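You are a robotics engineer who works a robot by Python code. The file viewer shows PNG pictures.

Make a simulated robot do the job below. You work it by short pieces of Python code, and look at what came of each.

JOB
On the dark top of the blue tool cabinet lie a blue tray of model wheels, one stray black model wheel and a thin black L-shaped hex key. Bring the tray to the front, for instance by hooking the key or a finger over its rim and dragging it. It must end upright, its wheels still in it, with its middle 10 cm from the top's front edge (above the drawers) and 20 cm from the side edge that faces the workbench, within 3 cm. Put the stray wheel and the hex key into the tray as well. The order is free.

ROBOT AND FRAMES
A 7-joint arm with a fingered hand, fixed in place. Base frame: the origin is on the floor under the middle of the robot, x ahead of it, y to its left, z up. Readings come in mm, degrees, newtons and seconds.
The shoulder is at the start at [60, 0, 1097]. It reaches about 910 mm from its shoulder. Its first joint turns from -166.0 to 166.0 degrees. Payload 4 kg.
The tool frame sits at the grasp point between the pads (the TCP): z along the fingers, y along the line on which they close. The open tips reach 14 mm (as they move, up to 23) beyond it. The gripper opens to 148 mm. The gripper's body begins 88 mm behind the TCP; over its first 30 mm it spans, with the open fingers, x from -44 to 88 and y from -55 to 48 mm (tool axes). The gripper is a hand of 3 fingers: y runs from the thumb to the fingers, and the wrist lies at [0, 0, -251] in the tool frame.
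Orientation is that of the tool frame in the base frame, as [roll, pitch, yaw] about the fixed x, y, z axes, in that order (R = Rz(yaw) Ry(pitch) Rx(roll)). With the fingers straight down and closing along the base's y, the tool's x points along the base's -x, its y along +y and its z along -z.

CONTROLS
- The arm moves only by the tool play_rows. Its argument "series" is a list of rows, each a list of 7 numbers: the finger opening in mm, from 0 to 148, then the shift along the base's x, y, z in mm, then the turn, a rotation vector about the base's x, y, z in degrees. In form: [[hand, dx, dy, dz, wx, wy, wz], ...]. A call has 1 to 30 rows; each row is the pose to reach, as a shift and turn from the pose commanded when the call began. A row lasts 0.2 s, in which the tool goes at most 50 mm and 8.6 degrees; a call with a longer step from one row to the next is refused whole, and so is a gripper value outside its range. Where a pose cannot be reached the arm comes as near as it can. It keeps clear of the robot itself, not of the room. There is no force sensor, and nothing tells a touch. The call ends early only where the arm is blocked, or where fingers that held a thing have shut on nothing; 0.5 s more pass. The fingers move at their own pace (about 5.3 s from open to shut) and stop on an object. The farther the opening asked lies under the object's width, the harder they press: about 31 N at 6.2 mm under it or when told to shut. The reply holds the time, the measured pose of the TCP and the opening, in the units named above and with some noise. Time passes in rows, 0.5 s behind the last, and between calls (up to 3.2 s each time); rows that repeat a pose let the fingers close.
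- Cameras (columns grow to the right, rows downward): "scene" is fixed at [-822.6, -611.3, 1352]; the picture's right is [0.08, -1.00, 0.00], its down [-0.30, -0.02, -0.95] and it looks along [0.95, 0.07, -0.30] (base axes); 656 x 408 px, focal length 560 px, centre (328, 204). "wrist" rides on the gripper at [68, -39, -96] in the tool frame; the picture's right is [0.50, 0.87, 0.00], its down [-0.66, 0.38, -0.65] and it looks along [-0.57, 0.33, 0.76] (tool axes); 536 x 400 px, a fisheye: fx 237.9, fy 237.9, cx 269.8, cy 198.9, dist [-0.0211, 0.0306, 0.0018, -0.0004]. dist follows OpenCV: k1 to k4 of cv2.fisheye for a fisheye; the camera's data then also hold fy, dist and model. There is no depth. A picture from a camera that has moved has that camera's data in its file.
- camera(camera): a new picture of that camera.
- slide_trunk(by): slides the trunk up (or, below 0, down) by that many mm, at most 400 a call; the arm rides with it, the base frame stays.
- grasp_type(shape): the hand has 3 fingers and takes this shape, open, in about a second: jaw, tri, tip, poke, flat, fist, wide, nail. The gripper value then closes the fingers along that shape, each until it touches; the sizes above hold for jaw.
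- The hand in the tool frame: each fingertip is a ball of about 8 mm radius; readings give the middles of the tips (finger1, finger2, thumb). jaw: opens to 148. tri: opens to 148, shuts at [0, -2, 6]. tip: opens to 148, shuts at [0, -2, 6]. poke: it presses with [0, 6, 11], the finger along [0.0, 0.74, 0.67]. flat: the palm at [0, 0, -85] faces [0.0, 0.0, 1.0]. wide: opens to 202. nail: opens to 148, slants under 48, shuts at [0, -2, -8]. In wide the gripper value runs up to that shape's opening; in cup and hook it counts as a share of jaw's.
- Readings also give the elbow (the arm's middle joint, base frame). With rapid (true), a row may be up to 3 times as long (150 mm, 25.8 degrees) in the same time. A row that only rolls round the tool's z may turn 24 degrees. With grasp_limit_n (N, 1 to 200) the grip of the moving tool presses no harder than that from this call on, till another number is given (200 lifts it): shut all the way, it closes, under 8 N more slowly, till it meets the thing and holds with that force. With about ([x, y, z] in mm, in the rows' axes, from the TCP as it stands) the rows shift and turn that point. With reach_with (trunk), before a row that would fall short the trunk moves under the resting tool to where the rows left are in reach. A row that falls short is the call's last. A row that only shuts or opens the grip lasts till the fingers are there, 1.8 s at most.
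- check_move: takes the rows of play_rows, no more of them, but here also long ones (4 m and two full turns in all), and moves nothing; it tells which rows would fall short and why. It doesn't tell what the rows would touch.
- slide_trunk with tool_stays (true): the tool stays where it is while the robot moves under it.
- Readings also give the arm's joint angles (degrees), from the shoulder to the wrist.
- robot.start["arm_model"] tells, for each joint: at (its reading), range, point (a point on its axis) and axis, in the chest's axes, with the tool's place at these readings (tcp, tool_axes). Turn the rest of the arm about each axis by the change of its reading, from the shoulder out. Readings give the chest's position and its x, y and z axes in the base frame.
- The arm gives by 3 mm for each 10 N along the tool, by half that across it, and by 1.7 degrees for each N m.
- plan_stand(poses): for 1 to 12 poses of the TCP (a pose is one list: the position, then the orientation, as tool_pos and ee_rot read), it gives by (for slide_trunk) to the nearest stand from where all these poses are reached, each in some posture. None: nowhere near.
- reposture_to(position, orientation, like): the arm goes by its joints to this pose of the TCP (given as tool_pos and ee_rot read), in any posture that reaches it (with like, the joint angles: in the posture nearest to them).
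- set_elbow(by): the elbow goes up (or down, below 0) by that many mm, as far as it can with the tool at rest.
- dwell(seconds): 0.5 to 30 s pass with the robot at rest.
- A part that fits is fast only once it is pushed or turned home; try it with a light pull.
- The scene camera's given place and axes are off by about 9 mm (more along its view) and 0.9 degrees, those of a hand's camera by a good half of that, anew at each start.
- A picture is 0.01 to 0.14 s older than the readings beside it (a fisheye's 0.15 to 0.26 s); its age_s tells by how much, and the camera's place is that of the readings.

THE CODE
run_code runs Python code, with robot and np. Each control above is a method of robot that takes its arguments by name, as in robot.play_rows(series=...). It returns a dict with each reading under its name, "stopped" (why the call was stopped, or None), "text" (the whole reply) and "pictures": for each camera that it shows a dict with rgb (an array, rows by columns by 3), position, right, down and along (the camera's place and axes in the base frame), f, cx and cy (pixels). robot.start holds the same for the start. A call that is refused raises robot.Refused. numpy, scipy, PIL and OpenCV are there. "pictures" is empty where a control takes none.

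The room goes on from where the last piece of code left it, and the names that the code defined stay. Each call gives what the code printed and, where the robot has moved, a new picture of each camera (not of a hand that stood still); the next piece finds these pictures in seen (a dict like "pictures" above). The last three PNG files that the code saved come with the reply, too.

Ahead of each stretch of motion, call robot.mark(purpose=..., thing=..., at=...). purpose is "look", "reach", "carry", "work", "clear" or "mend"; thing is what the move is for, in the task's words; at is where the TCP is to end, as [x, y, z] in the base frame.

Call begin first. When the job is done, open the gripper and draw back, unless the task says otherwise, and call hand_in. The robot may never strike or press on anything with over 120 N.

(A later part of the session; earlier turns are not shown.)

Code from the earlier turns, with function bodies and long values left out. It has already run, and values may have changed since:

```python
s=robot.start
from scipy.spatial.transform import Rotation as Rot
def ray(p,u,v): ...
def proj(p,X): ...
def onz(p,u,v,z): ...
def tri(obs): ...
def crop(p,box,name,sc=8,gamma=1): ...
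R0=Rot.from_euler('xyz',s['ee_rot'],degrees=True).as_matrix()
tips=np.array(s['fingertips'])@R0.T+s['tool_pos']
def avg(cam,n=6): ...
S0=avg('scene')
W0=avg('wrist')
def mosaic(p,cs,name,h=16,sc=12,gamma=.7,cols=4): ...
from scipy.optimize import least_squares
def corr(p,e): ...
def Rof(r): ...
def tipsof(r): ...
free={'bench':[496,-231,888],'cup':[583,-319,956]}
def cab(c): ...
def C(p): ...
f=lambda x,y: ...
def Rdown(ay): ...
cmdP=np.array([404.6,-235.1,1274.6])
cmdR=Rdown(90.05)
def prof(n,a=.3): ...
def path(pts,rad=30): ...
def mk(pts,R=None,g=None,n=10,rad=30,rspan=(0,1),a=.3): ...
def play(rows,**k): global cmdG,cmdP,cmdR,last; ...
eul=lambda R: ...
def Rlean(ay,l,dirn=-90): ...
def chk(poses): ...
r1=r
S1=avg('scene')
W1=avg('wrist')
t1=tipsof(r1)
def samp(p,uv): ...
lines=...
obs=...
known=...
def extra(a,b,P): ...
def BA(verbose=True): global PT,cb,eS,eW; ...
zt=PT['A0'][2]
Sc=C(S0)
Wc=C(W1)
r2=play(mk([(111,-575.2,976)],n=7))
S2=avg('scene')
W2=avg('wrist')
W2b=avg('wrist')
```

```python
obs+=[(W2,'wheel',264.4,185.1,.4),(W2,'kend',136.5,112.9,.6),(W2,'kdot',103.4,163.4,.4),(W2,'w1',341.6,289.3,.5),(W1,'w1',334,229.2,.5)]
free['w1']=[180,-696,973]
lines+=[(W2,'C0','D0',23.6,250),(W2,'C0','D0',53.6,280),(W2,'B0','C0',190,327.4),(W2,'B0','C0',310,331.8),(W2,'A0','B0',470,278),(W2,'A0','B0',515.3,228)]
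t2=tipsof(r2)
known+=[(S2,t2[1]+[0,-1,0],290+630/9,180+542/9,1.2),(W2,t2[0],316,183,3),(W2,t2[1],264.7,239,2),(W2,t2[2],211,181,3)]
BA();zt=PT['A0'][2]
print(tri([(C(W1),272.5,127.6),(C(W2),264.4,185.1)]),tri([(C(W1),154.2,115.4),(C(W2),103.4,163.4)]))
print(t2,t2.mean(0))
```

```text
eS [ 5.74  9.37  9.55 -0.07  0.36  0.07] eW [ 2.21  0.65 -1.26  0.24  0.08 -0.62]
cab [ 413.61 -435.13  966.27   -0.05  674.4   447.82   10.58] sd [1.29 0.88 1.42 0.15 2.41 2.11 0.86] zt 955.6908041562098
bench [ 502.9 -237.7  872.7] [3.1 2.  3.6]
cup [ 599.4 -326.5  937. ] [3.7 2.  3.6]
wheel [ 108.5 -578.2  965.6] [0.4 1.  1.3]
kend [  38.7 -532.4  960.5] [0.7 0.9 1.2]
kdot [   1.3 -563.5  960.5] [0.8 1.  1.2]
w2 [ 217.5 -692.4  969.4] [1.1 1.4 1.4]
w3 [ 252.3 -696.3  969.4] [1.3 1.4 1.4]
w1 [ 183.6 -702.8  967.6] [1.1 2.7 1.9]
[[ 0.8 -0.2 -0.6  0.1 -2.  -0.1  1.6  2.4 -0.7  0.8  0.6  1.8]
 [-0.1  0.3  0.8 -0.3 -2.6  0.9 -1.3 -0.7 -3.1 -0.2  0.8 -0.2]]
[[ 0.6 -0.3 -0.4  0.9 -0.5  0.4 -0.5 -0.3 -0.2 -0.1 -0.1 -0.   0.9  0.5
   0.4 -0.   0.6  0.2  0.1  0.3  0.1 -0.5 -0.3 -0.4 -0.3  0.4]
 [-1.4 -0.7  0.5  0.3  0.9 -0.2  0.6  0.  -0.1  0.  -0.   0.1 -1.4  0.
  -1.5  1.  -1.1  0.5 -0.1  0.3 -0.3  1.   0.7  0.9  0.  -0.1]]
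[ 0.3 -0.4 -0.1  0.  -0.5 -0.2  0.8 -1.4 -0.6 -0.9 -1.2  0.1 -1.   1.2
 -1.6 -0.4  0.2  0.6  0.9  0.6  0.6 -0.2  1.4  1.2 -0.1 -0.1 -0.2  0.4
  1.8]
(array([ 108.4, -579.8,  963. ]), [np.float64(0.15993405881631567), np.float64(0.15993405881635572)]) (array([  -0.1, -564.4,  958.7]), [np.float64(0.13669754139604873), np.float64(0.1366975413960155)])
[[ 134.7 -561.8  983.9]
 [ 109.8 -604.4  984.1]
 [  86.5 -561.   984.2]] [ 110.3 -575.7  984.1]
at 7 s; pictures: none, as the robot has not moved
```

```python
print(proj(C(S1),W1['position']),proj(C(S0),np.array(s['tool_pos'])+[0,0,85]),proj(C(S1),np.array(r1['tool_pos'])+[0,0,85]))
r3=play(mk([(109.2,-577,958)],n=4))
S3=avg('scene');W3=avg('wrist')
crop(W3,(130,100,400,300),'a.png',5,.7)
crop(S3,(290,200,440,295),'b.png',9,.7)
print(proj(C(W3),[PT[k] for k in ['wheel','kend','kdot','w1']]))
mosaic(W3,[tuple(x) for x in proj(C(W3),[PT[k] for k in ['wheel','kend','kdot','w1']])],'c.png')
```

```text
[[296.7 143.1]] [[188.6  14.9]] [[344.2 150.2]]
time_s: 8.6
tool_pos: [108.9, -578.1, 959.0]
ee_rot: [179.8, 0.1, 60.1]
finger_gap: 42.0
shape: nail
fingertips: [[25.1, 13.7, -9.1], [-23.3, 14.1, -9.7], [-0.8, -28.2, -8.7]]
joint angles: [66.9, 50.3, -34.5, 67.2, 27.7, 70.2, -70.7]
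elbow: [150.2, -265.6, 1288.2]
joints allow a turn about the tool's z of: [260.0, -130.0]
trunk travel left (down, up): [-532.0, 58.0]
chest position: [0.9, 0.1, 1096.8]
chest axes: [[1.0, 0.0001, 0.0], [-0.0001, 1.0, -0.0002], [0.0, 0.0002, 1.0]]
stopped None cmd [ 109.2 -577.   958. ]
[[266.5 200.5]
 [121.6 119.7]
 [ 89.4 174.6]
 [346.5 302.5]]
at 9 s; pictures: scene, wrist, a.png, b.png, c.png
```

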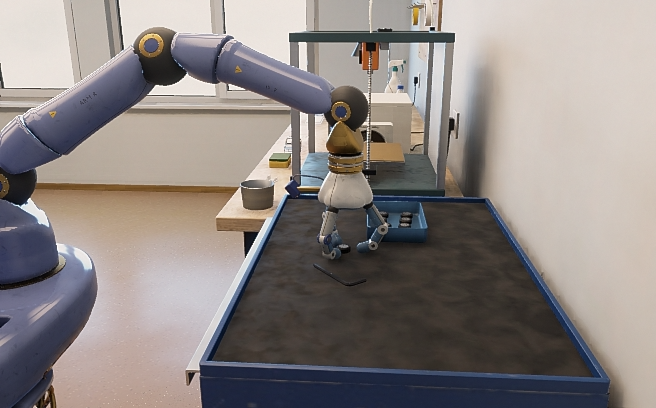

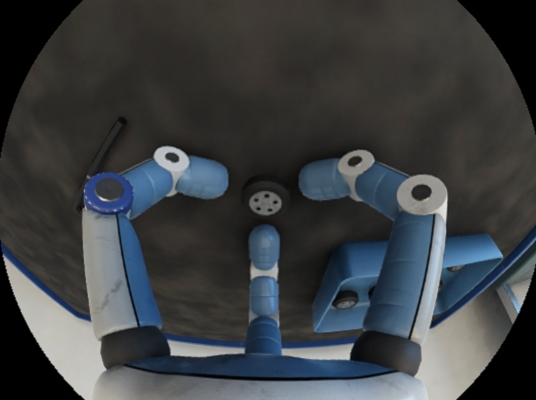

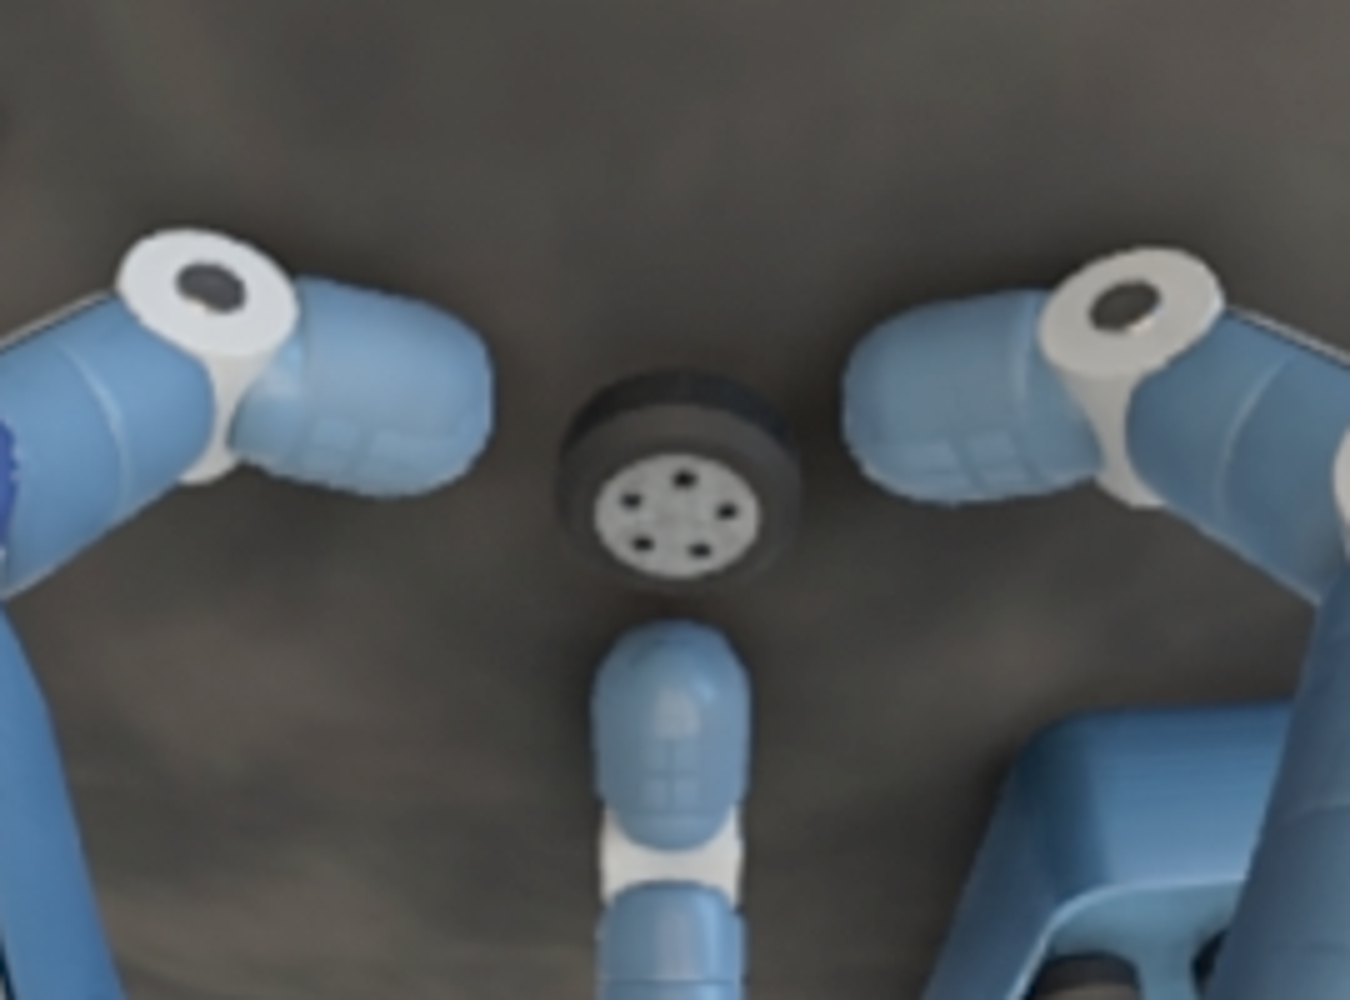

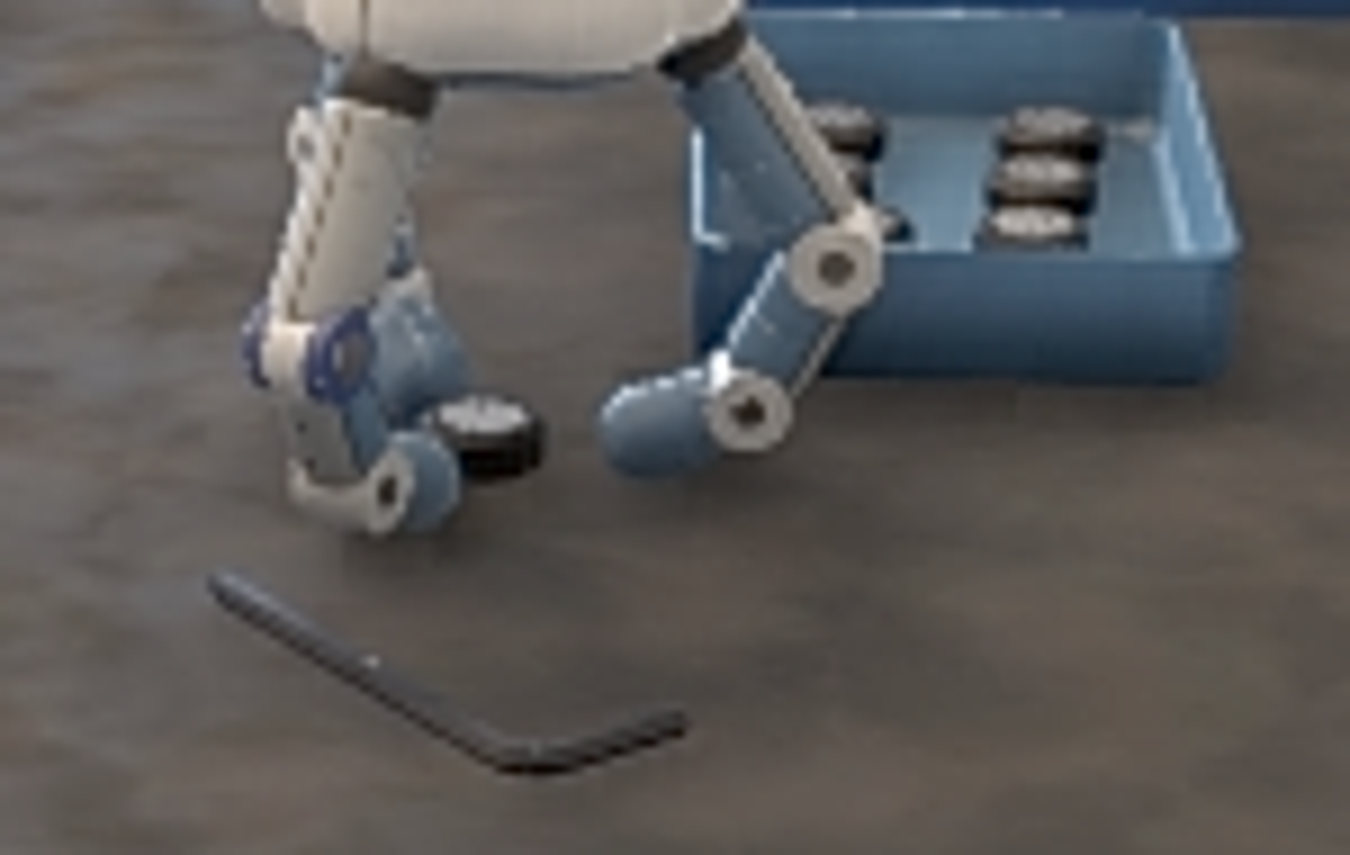

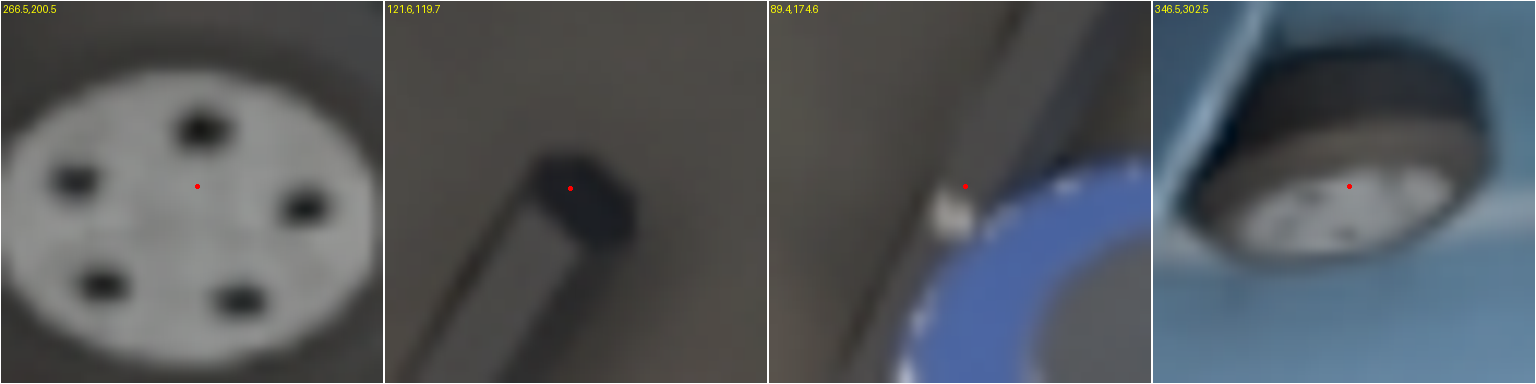

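```python
r4=play([[0.,0,0,0.5,0,0,0],[0.,0,0,0.5,0,0,0]],grasp_limit_n=5) if False else play([[0.,0,0,0,0,0,0]],grasp_limit_n=5)
S4=avg('scene');W4=avg('wrist')
crop(W4,(130,100,400,300),'a.png',5,.7)
crop(S4,(290,200,440,295),'b.png',9,.7)
```

```text
time_s: 10.1
tool_pos: [108.5, -577.1, 958.3]
ee_rot: [179.9, 0.1, 60.1]
finger_gap: 22.7
shape: nail
fingertips: [[15.4, 9.4, -8.9], [-15.0, 9.0, -9.0], [0.0, -19.8, -8.9]]
joint angles: [66.9, 50.3, -34.5, 67.2, 27.6, 70.2, -70.7]
elbow: [150.2, -265.6, 1288.2]
joints allow a turn about the tool's z of: [260.0, -130.0]
trunk travel left (down, up): [-532.0, 58.0]
chest position: [0.8, 0.0, 1096.7]
chest axes: [[1.0, 0.0, 0.0001], [0.0, 1.0, -0.0002], [-0.0001, 0.0002, 1.0]]
stopped None cmd [ 109.2 -577.   958. ]
at 10 s; pictures: scene, wrist, a.png, b.png
```

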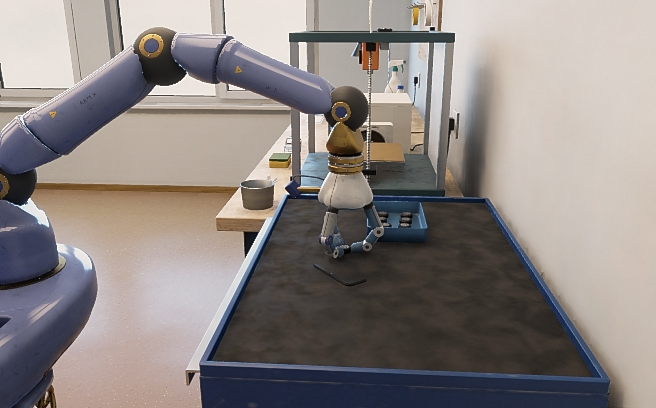

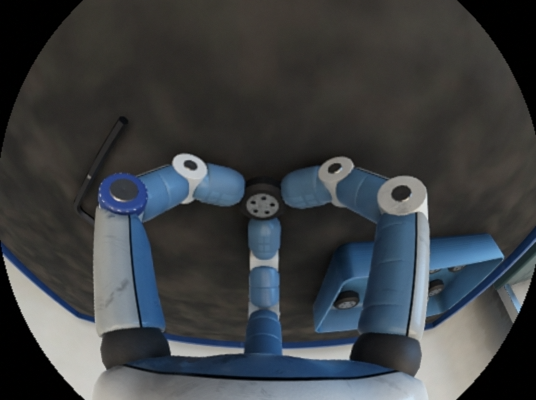

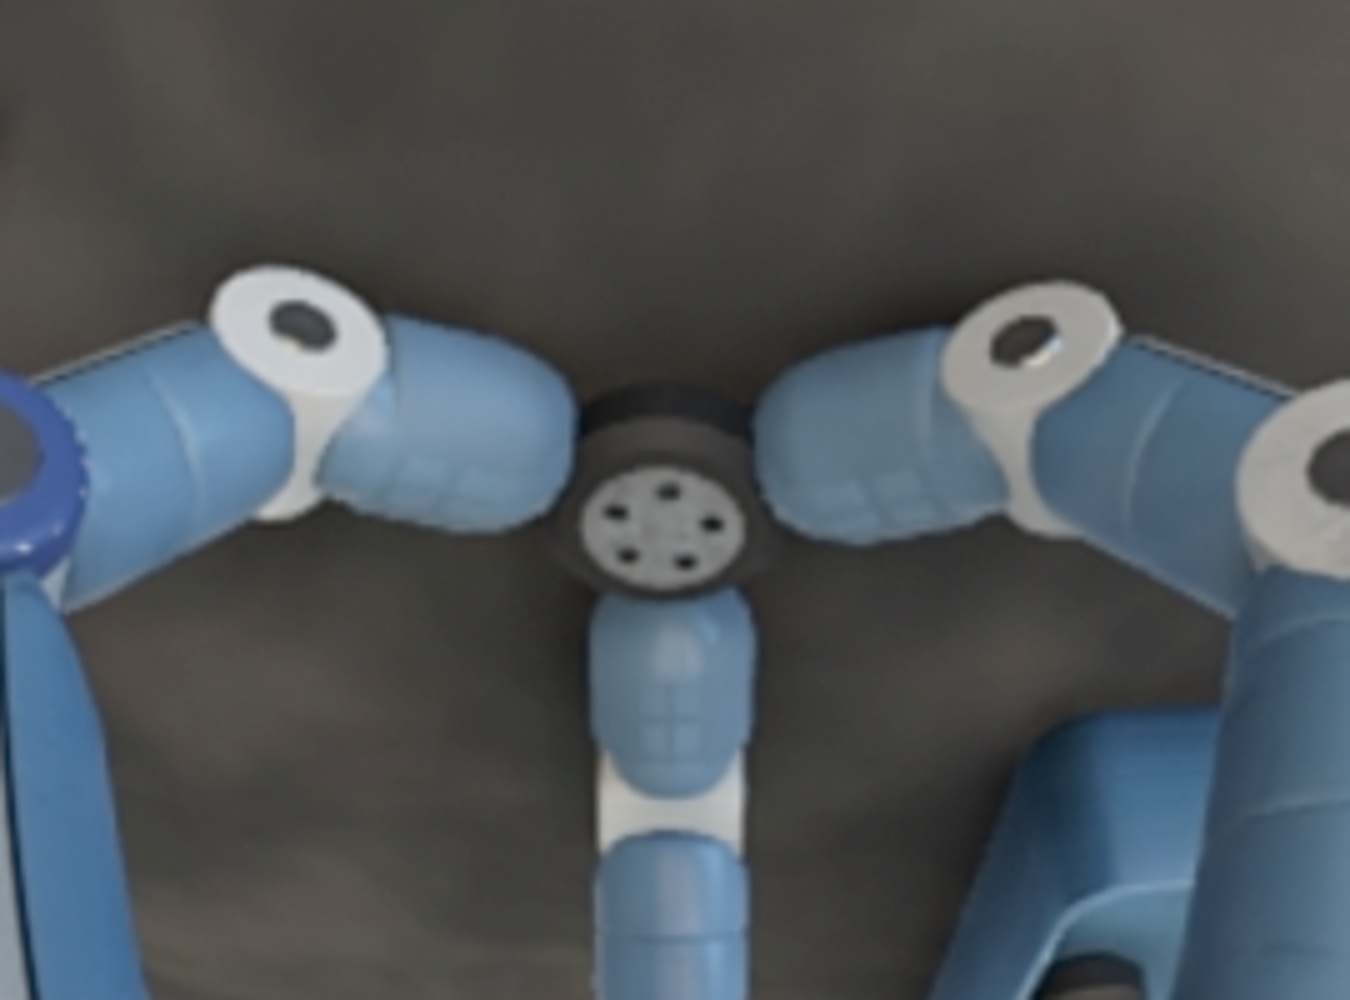

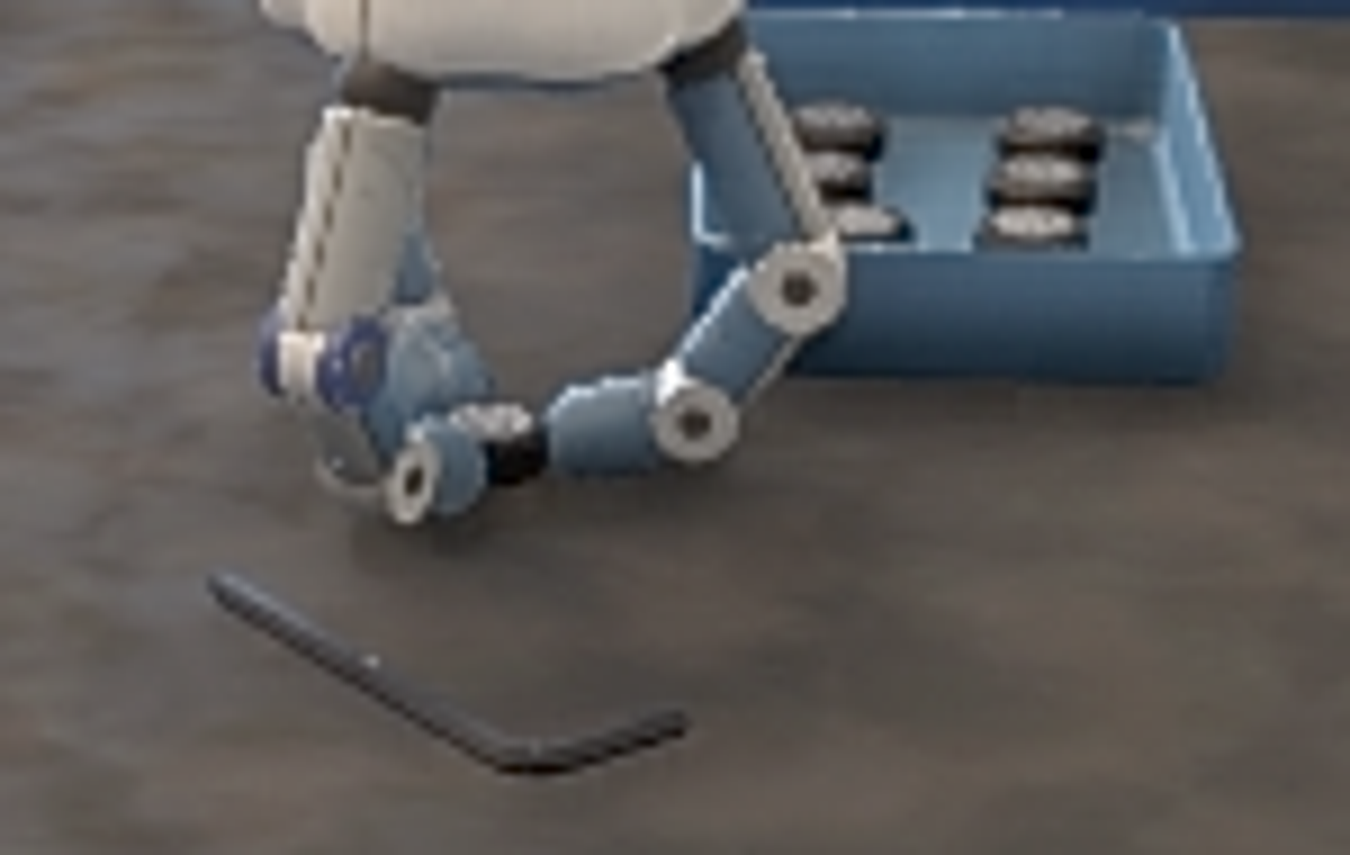

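```python
obs=[o for o in obs if o[0] is not W2];lines=[o for o in lines if o[0] is not W2];known=[o for o in known if o[0] is not W2 and o[0] is not S2]
obs+=[(W3,'wheel',265.5,203.3,.5),(W3,'kend',120.3,122.7,.7),(W3,'kdot',88.3,177.0,.5),(W3,'w1',346.6,304.4,.6)]
BA(False);zt=PT['A0'][2];Sc=C(S0)
ws=np.array([PT['w1']]+[onz(Sc,*f(*q),PT['w2'][2]) for q in [(908,250),(888,312),(935,378),(1178,258),(1163,317),(1152,381)]]);print(ws)
for h in (30,31):print('tray top',[onz(Sc,*f(*q),zt+h) for q in [(738,412),(1408,427),(1325,130),(738,120)]])
best=max(((np.linalg.norm(ws[:,:2]-[x,y],axis=1).min(),x,y) for x in range(220,250) for y in range(-680,-660)));print(best)
rows=mk([(109.2,-577,1020),(best[1],best[2],1020),(best[1],best[2],1003)],Rlean(-30,11),n=16,rad=25,rspan=(.15,.8),a=.35)
print(np.array(rows))
print(robot.check_move(series=rows)['text'])
```

```text
eS [ 5.25  6.86 16.47 -0.11  0.31  0.07] eW [ 2.55 -0.42 -1.65  0.09 -0.05 -0.43]
cab [ 411.25 -434.17  968.42   -0.    668.49  445.     10.42] sd [1.32 0.83 1.51 0.16 2.55 2.36 0.84] zt 958.0077946276791
bench [ 502.3 -237.8  874.8] [3.1 2.  3.6]
cup [ 597.7 -326.5  938.9] [3.8 2.  3.6]
wheel [ 108.2 -576.7  968.3] [0.4 1.1 1.3]
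kend [  39.9 -531.6  963.2] [0.7 1.  1.3]
kdot [   2.8 -562.   963.2] [0.8 1.1 1.3]
w2 [ 215.7 -689.7  972. ] [1.1 1.5 1.5]
w3 [ 250.  -693.6  972.1] [1.4 1.6 1.5]
w1 [ 181.6 -698.6  971.3] [1.  2.3 1.7]
[[ 181.6 -698.6  971.3]
 [ 286.2 -648.4  972. ]
 [ 250.8 -644.1  972. ]
 [ 216.1 -651.7  972. ]
 [ 285.3 -698.3  972. ]
 [ 251.7 -693.6  972. ]
 [ 217.4 -689.7  972. ]]
tray top [array([ 152.6, -617.2,  988. ]), array([ 153.6, -727.1,  988. ]), array([ 315.8, -727.2,  988. ]), array([ 313.9, -616.2,  988. ])]
tray top [array([ 149.9, -617.2,  989. ]), array([ 150.9, -726.8,  989. ]), array([ 312.7, -726.8,  989. ]), array([ 310.7, -616.2,  989. ])]
(np.float64(27.905327537282922), 238, -669)
[[  0.    0.    0.    1.2  -0.   -0.    0. ]
 [  0.    0.    0.    6.6  -0.   -0.    0. ]
 [  0.    0.    0.   17.1  -0.   -0.    0. ]
 [  0.    0.    0.   32.3  -0.   -0.    0. ]
 [  0.    2.2  -1.6  50.7  -1.3  -0.    0. ]
 [  0.   15.2 -10.8  61.5  -2.9  -0.    0. ]
 [  0.   31.6 -22.6  62.   -4.4  -0.    0. ]
 [  0.   48.  -34.3  62.   -5.9  -0.    0. ]
 [  0.   64.5 -46.1  62.   -7.5  -0.    0. ]
 [  0.   80.9 -57.8  62.   -9.   -0.    0. ]
 [  0.   97.3 -69.5  62.  -10.5  -0.    0. ]
 [  0.  112.5 -80.3  61.9 -11.   -0.    0. ]
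 [  0.  124.6 -89.   59.4 -11.   -0.    0. ]
 [  0.  128.8 -92.   51.4 -11.   -0.    0. ]
 [  0.  128.8 -92.   46.2 -11.   -0.    0. ]
 [  0.  128.8 -92.   45.  -11.   -0.    0. ]]
every row is in reach
fingertips at the last pose, as now bent (base frame): [[253.0, -658.0, 1010.0], [238.0, -685.0, 1015.0], [220.0, -658.0, 1010.0]]
at 10 s; pictures: scene, wrist
```

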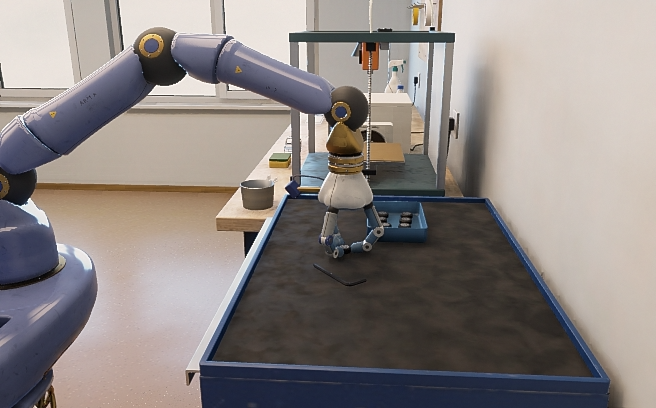

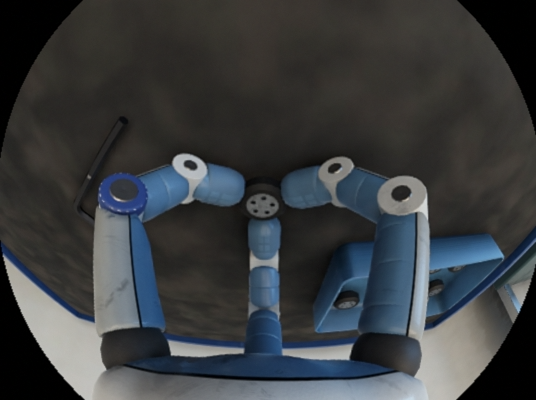

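```python
def mkv(pts,R,g,steps,rad=25,rspan=(0,1)):
    fp,L=path([cmdP]+list(pts),rad);w=Rot.from_matrix(R@cmdR.T).as_rotvec(degrees=True)
    head=[3,7,8,8,8];rest=np.array(steps,float);rest*= (L-sum(head))/rest.sum()
    us=np.cumsum(np.r_[head,rest])/L
    return [[float(x) for x in np.r_[g,fp(u)-cmdP,w*np.clip((u-rspan[0])/(rspan[1]-rspan[0]),0,1)]] for u in us]
robot.mark(purpose="carry",thing="stray model wheel",at=[238,-669,977])
rows=mkv([(109.2,-577,1018),(239,-668,1018),(239,-668,1002)],Rlean(-30,12),0,[11,15,19,22,23,23,22,20,17,13,9,5,2],rspan=(.15,.8))
r5=play(rows)
S5=avg('scene');W5=avg('wrist')
crop(W5,(70,60,470,340),'a.png',4,.7)
crop(S5,(330,150,460,260),'b.png',9,.7)
```

```text
time_s: 14.1
tool_pos: [237.8, -668.2, 1001.4]
ee_rot: [173.9, 10.4, 59.4]
finger_gap: 22.4
shape: nail
fingertips: [[15.4, 9.4, -8.9], [-15.4, 7.8, -8.7], [0.0, -19.8, -8.9]]
joint angles: [66.8, 65.9, -32.8, 26.1, 27.7, 79.9, -50.3]
elbow: [169.3, -302.7, 1207.1]
joints allow a turn about the tool's z of: [220.0, -120.0]
trunk travel left (down, up): [-532.0, 58.0]
chest position: [1.0, -0.3, 1096.7]
chest axes: [[1.0, 0.0, -0.0001], [0.0, 1.0, 0.0002], [0.0001, -0.0002, 1.0]]
stopped None cmd [ 239. -668. 1002.]
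at 14 s; pictures: scene, wrist, a.png, b.png
```

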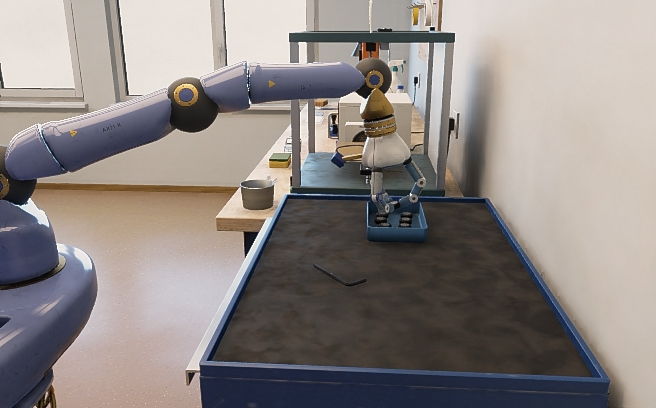

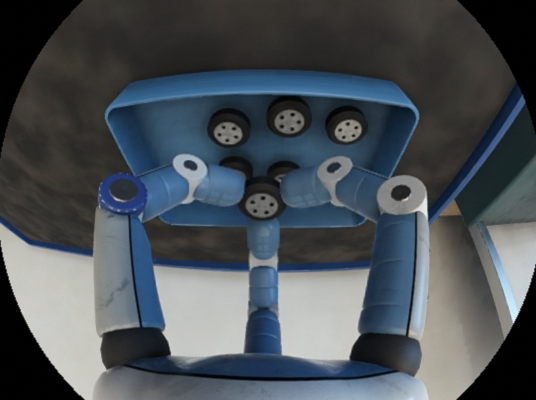

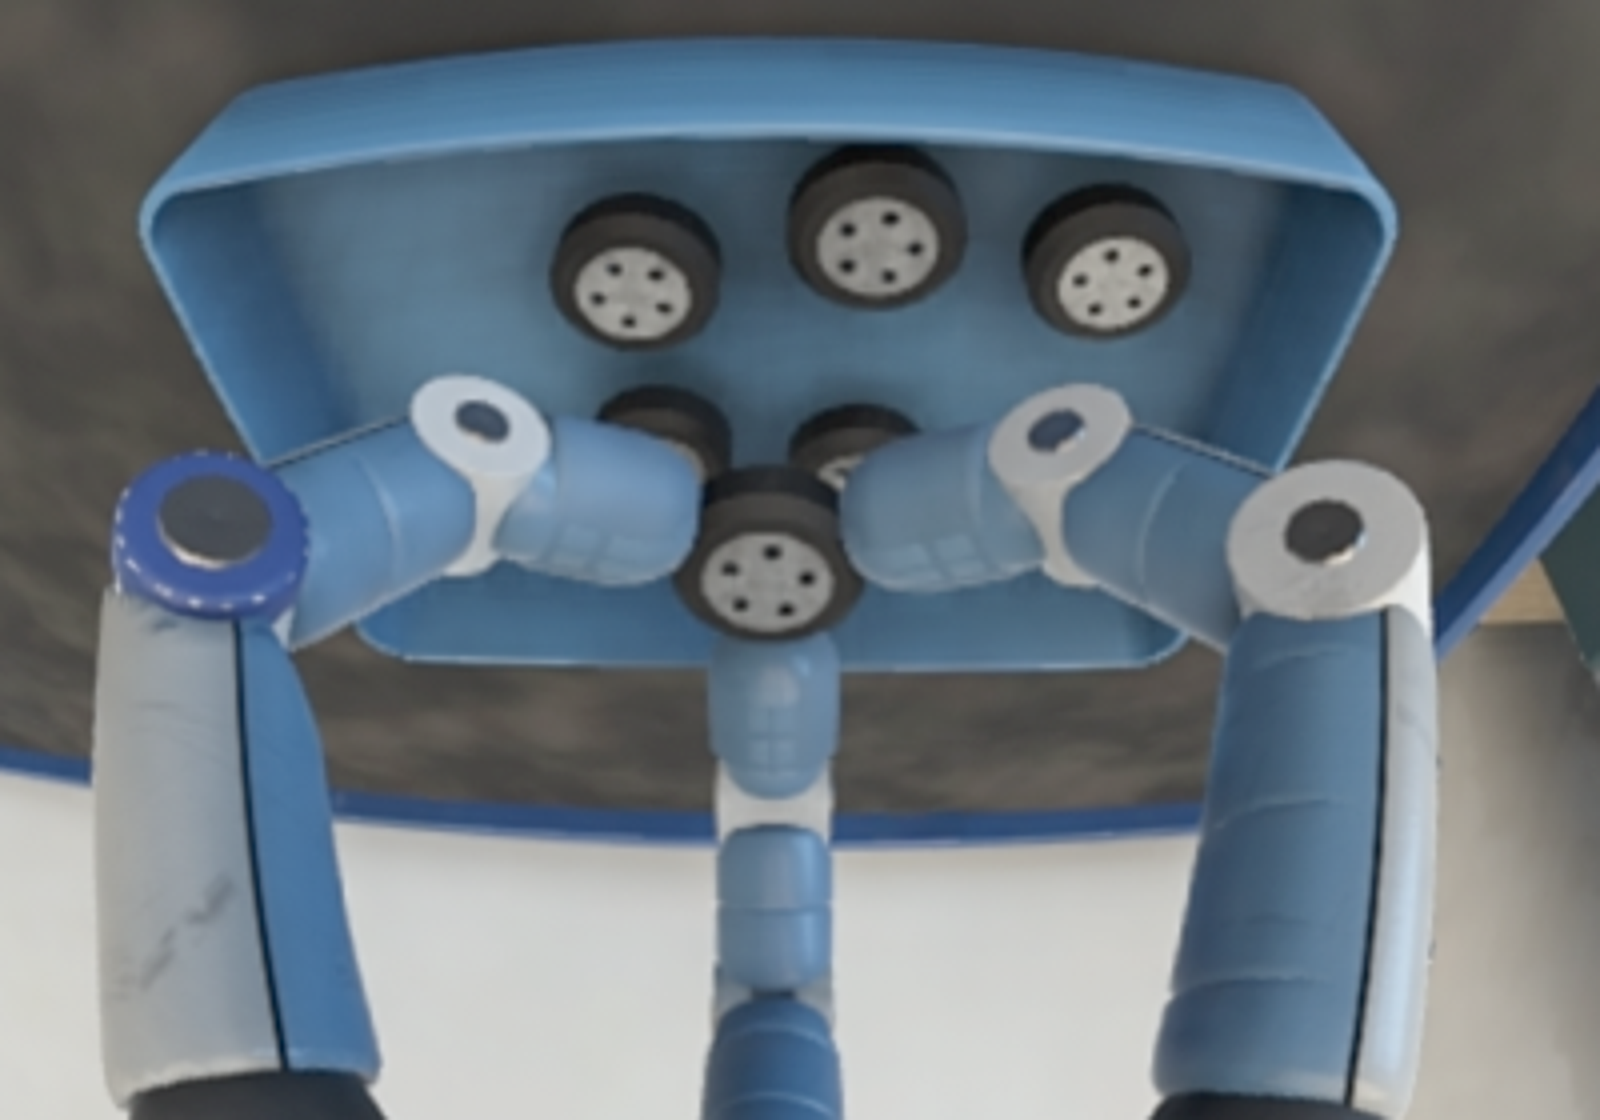

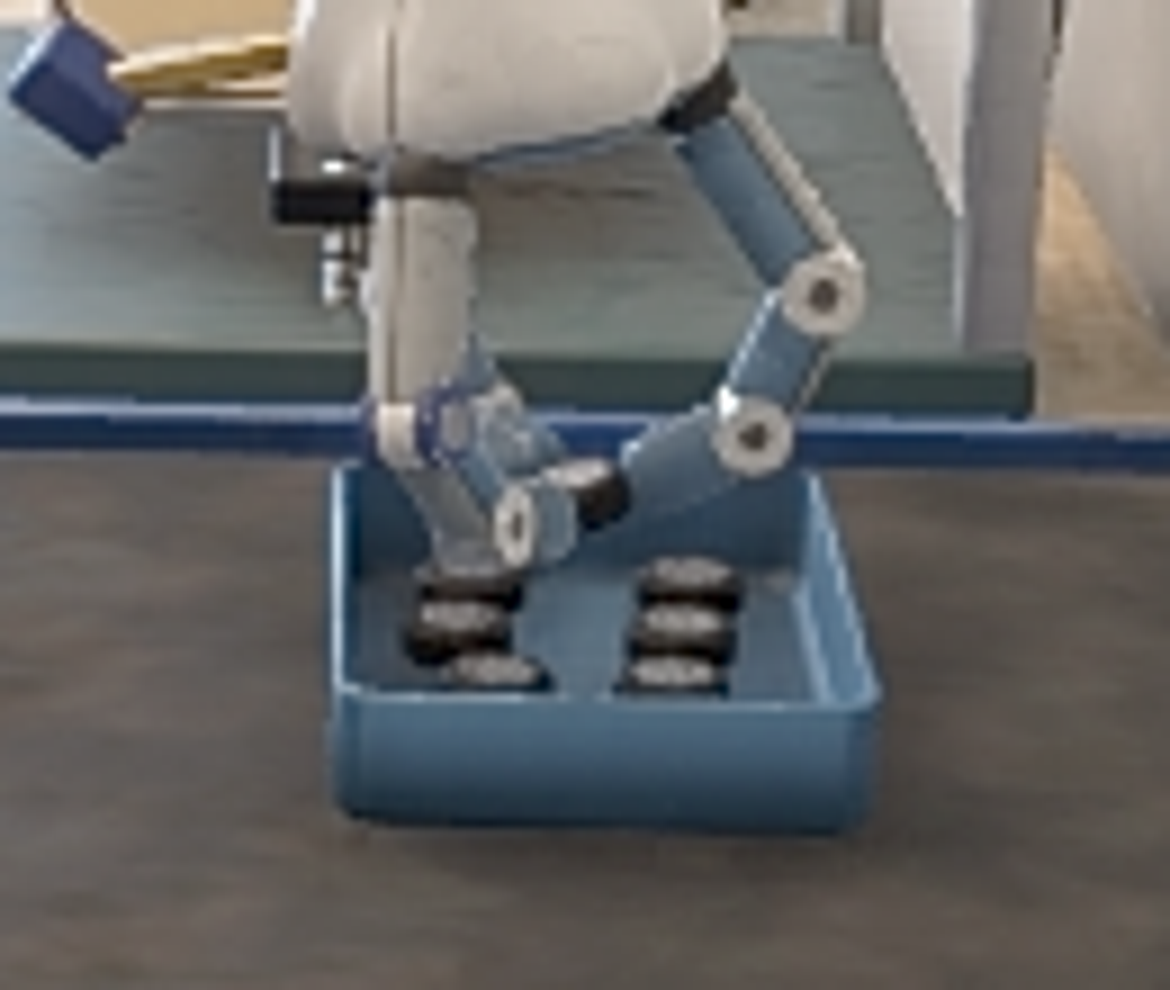

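```python
g=lambda x,y:(70+x/4,60+y/4)
obs+=[(W5,'f2',*g(632,294),.5),(W5,'f3',*g(878,247),.5),(W5,'f4',*g(1113,283),.5),(S0,'f2',*f(935,378),.4),(S0,'f3',*f(888,312),.4),(S0,'f4',*f(908,250),.4)]
free.update(f2=ws[3],f3=ws[2],f4=ws[1])
BA(False);zt=PT['A0'][2];Sc=C(S0);Wc=C(W5)
print('rim',[onz(Wc,*g(*q),zt+30.5) for q in [(300,160),(750,130),(1250,165),(200,370),(1330,375),(550,665),(1000,668)]])
print('bottom',[onz(Wc,*g(*q),zt) for q in [(400,60),(750,37),(1150,60)]])
print('held',tri([(Wc,*g(767,582)),(Sc,330+578/9,150+472/9)]))
print('thumb knuckle caps',tri([(Wc,*g(482,421)),(Sc,330+516/9,150+527/9)]))
ws=np.array([PT[k] for k in ['w1','w2','w3','f2','f3','f4']])
best=max(((np.linalg.norm(ws[:,:2]-[x,y],axis=1).min(),x,y) for x in range(220,250) for y in range(-680,-660)));print(best)
```

```text
eS [ 6.25  7.02 17.34 -0.11  0.26  0.07] eW [ 2.63 -0.22 -1.33  0.12 -0.06 -0.4 ]
cab [ 411.09 -434.02  968.35    0.04  668.07  444.63   10.41] sd [1.31 0.81 1.51 0.15 2.51 2.31 0.84] zt 957.9380303695267
bench [ 502.1 -237.7  874.8] [3.1 2.  3.6]
cup [ 597.4 -326.3  939. ] [3.8 2.  3.6]
wheel [ 108.2 -576.8  968.4] [0.4 1.1 1.3]
kend [  40.  -531.8  963.1] [0.7 1.  1.3]
kdot [   3.  -562.1  963.1] [0.7 1.  1.3]
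w2 [ 215.4 -689.5  972.2] [1.1 1.5 1.5]
w3 [ 249.6 -693.4  972.2] [1.3 1.5 1.5]
w1 [ 181.5 -698.9  971.1] [1.  2.3 1.7]
f2 [ 216.7 -651.5  971.8] [0.5 1.3 1.4]
f3 [ 251.1 -643.7  971.7] [0.5 1.3 1.4]
f4 [ 285.4 -647.8  972. ] [0.7 1.3 1.5]
rim [array([ 183. , -616.3,  988.4]), array([ 235.3, -617.2,  988.4]), array([ 291.6, -617.4,  988.4]), array([ 153.6, -647.3,  988.4]), array([ 315.2, -648.4,  988.4]), array([ 192.2, -726.4,  988.4]), array([ 279.3, -726.2,  988.4])]
bottom [array([ 184.7, -617.5,  957.9]), array([ 233.8, -618.2,  957.9]), array([ 288.5, -618.2,  957.9])]
held (array([ 236.7, -668.5, 1010.1]), [np.float64(0.25385688877325085), np.float64(0.25385688877317386)])
thumb knuckle caps (array([ 203.5, -650.9, 1004.9]), [np.float64(4.914223457752702), np.float64(4.914223457752721)])
(np.float64(27.16711818654742), 239, -668)
at 14 s; pictures: none, as the robot has not moved
```

```python
rows=mk([(240.8,-667,977)],n=5)
rows.append([31.]+rows[-1][1:])
r6=play(rows)
S6=avg('scene');W6=avg('wrist')
crop(W6,(70,60,470,340),'a.png',4,.7)
crop(S6,(330,150,460,260),'b.png',9,.7)
```

```text
time_s: 16.1
tool_pos: [240.3, -666.6, 976.4]
ee_rot: [173.9, 10.4, 59.4]
finger_gap: 28.3
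shape: nail
fingertips: [[19.2, 10.0, -7.8], [-18.9, 11.1, -7.5], [0.8, -24.5, -8.9]]
joint angles: [64.6, 64.7, -32.6, 33.7, 27.5, 74.3, -51.7]
elbow: [176.9, -294.3, 1209.7]
joints allow a turn about the tool's z of: [230.0, -130.0]
trunk travel left (down, up): [-532.0, 58.0]
chest position: [0.9, -0.2, 1096.7]
chest axes: [[1.0, 0.0, 0.0], [0.0, 1.0, 0.0001], [0.0, -0.0001, 1.0]]
stopped None cmd [ 240.8 -667.   977. ]
at 16 s; pictures: scene, wrist, a.png, b.png
```

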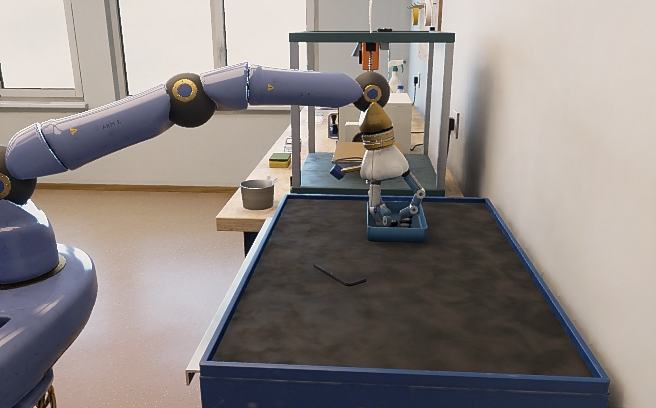

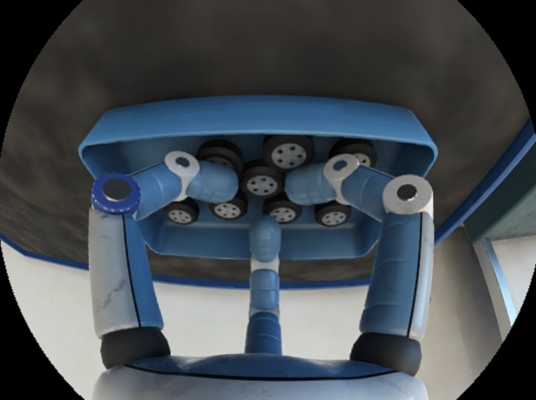

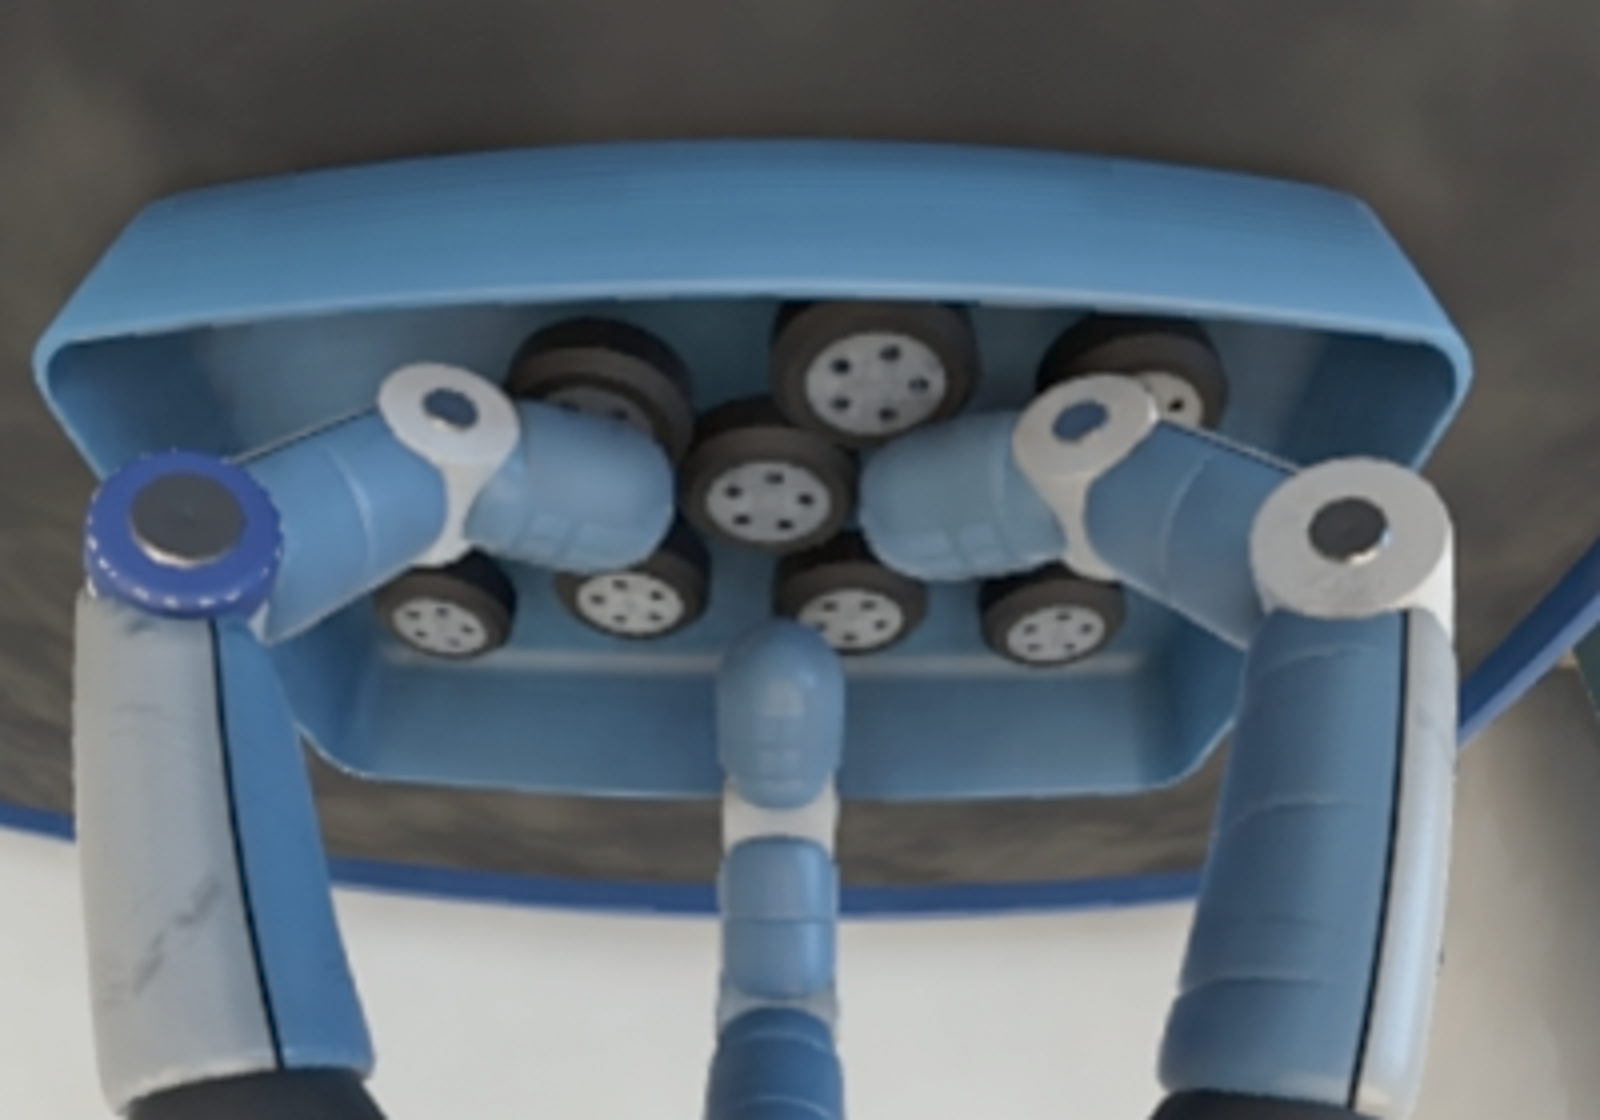

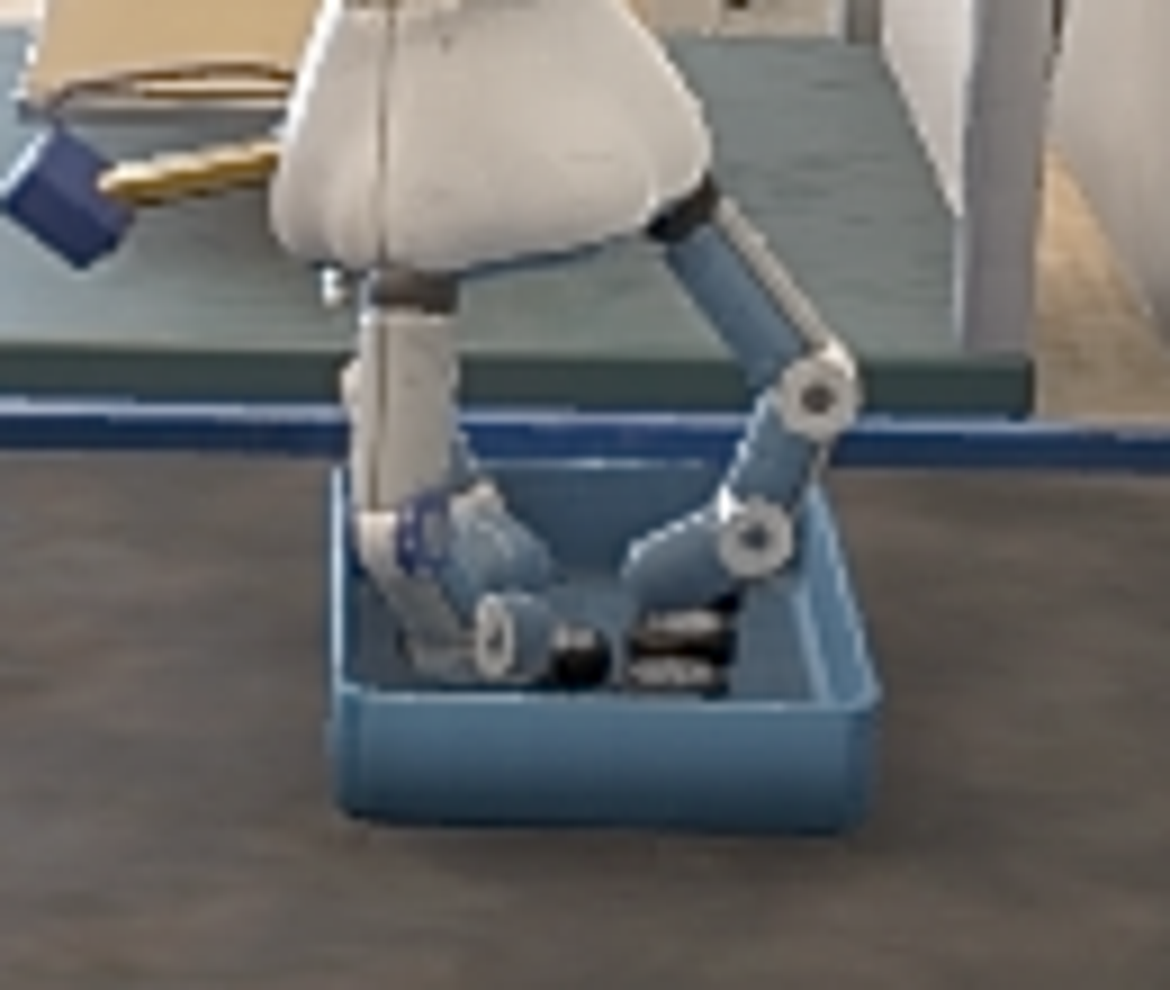

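```python
rows=mk([(238,-665,992),(234.5,-661,997)],Rlean(-30,9),70,n=8,rad=8)
for i,r_ in enumerate(rows): r_[0]=[34,39,44,49,55,60,65,70][i]
c=robot.check_move(series=rows)['text'];print(c)
if 'every row' in c:
    robot.mark(purpose="reach",thing="front rim of the blue tray",at=[234,-655,993])
    r7=play(rows)
    S7=avg('scene');W7=avg('wrist')
    crop(W7,(70,60,470,340),'a.png',4,.7)
    crop(S7,(330,150,460,260),'b.png',9,.7)
    print(tipsof(r7))
```

```text
every row is in reach
fingertips at the last pose, as now bent (base frame): [[252.0, -649.0, 1003.0], [235.0, -681.0, 1008.0], [213.0, -648.0, 1004.0]]
time_s: 18.2
tool_pos: [234.4, -661.0, 996.9]
ee_rot: [175.5, 7.7, 59.5]
finger_gap: 69.5
shape: nail
fingertips: [[36.9, 20.9, 5.1], [-36.4, 21.9, 5.8], [-0.5, -42.1, 4.2]]
joint angles: [68.9, 68.4, -31.7, 20.8, 27.7, 84.8, -49.5]
elbow: [159.7, -309.0, 1189.4]
joints allow a turn about the tool's z of: [220.0, -120.0]
trunk travel left (down, up): [-532.0, 58.0]
chest position: [0.8, -0.4, 1096.7]
chest axes: [[1.0, 0.0, 0.0001], [0.0, 1.0, 0.0003], [-0.0001, -0.0003, 1.0]]
stopped None cmd [ 234.5 -661.   997. ]
[[ 271.  -640.7  988.5]
 [ 235.  -703.9  997.7]
 [ 197.8 -641.2  989.5]]
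at 18 s; pictures: scene, wrist, a.png, b.png
```

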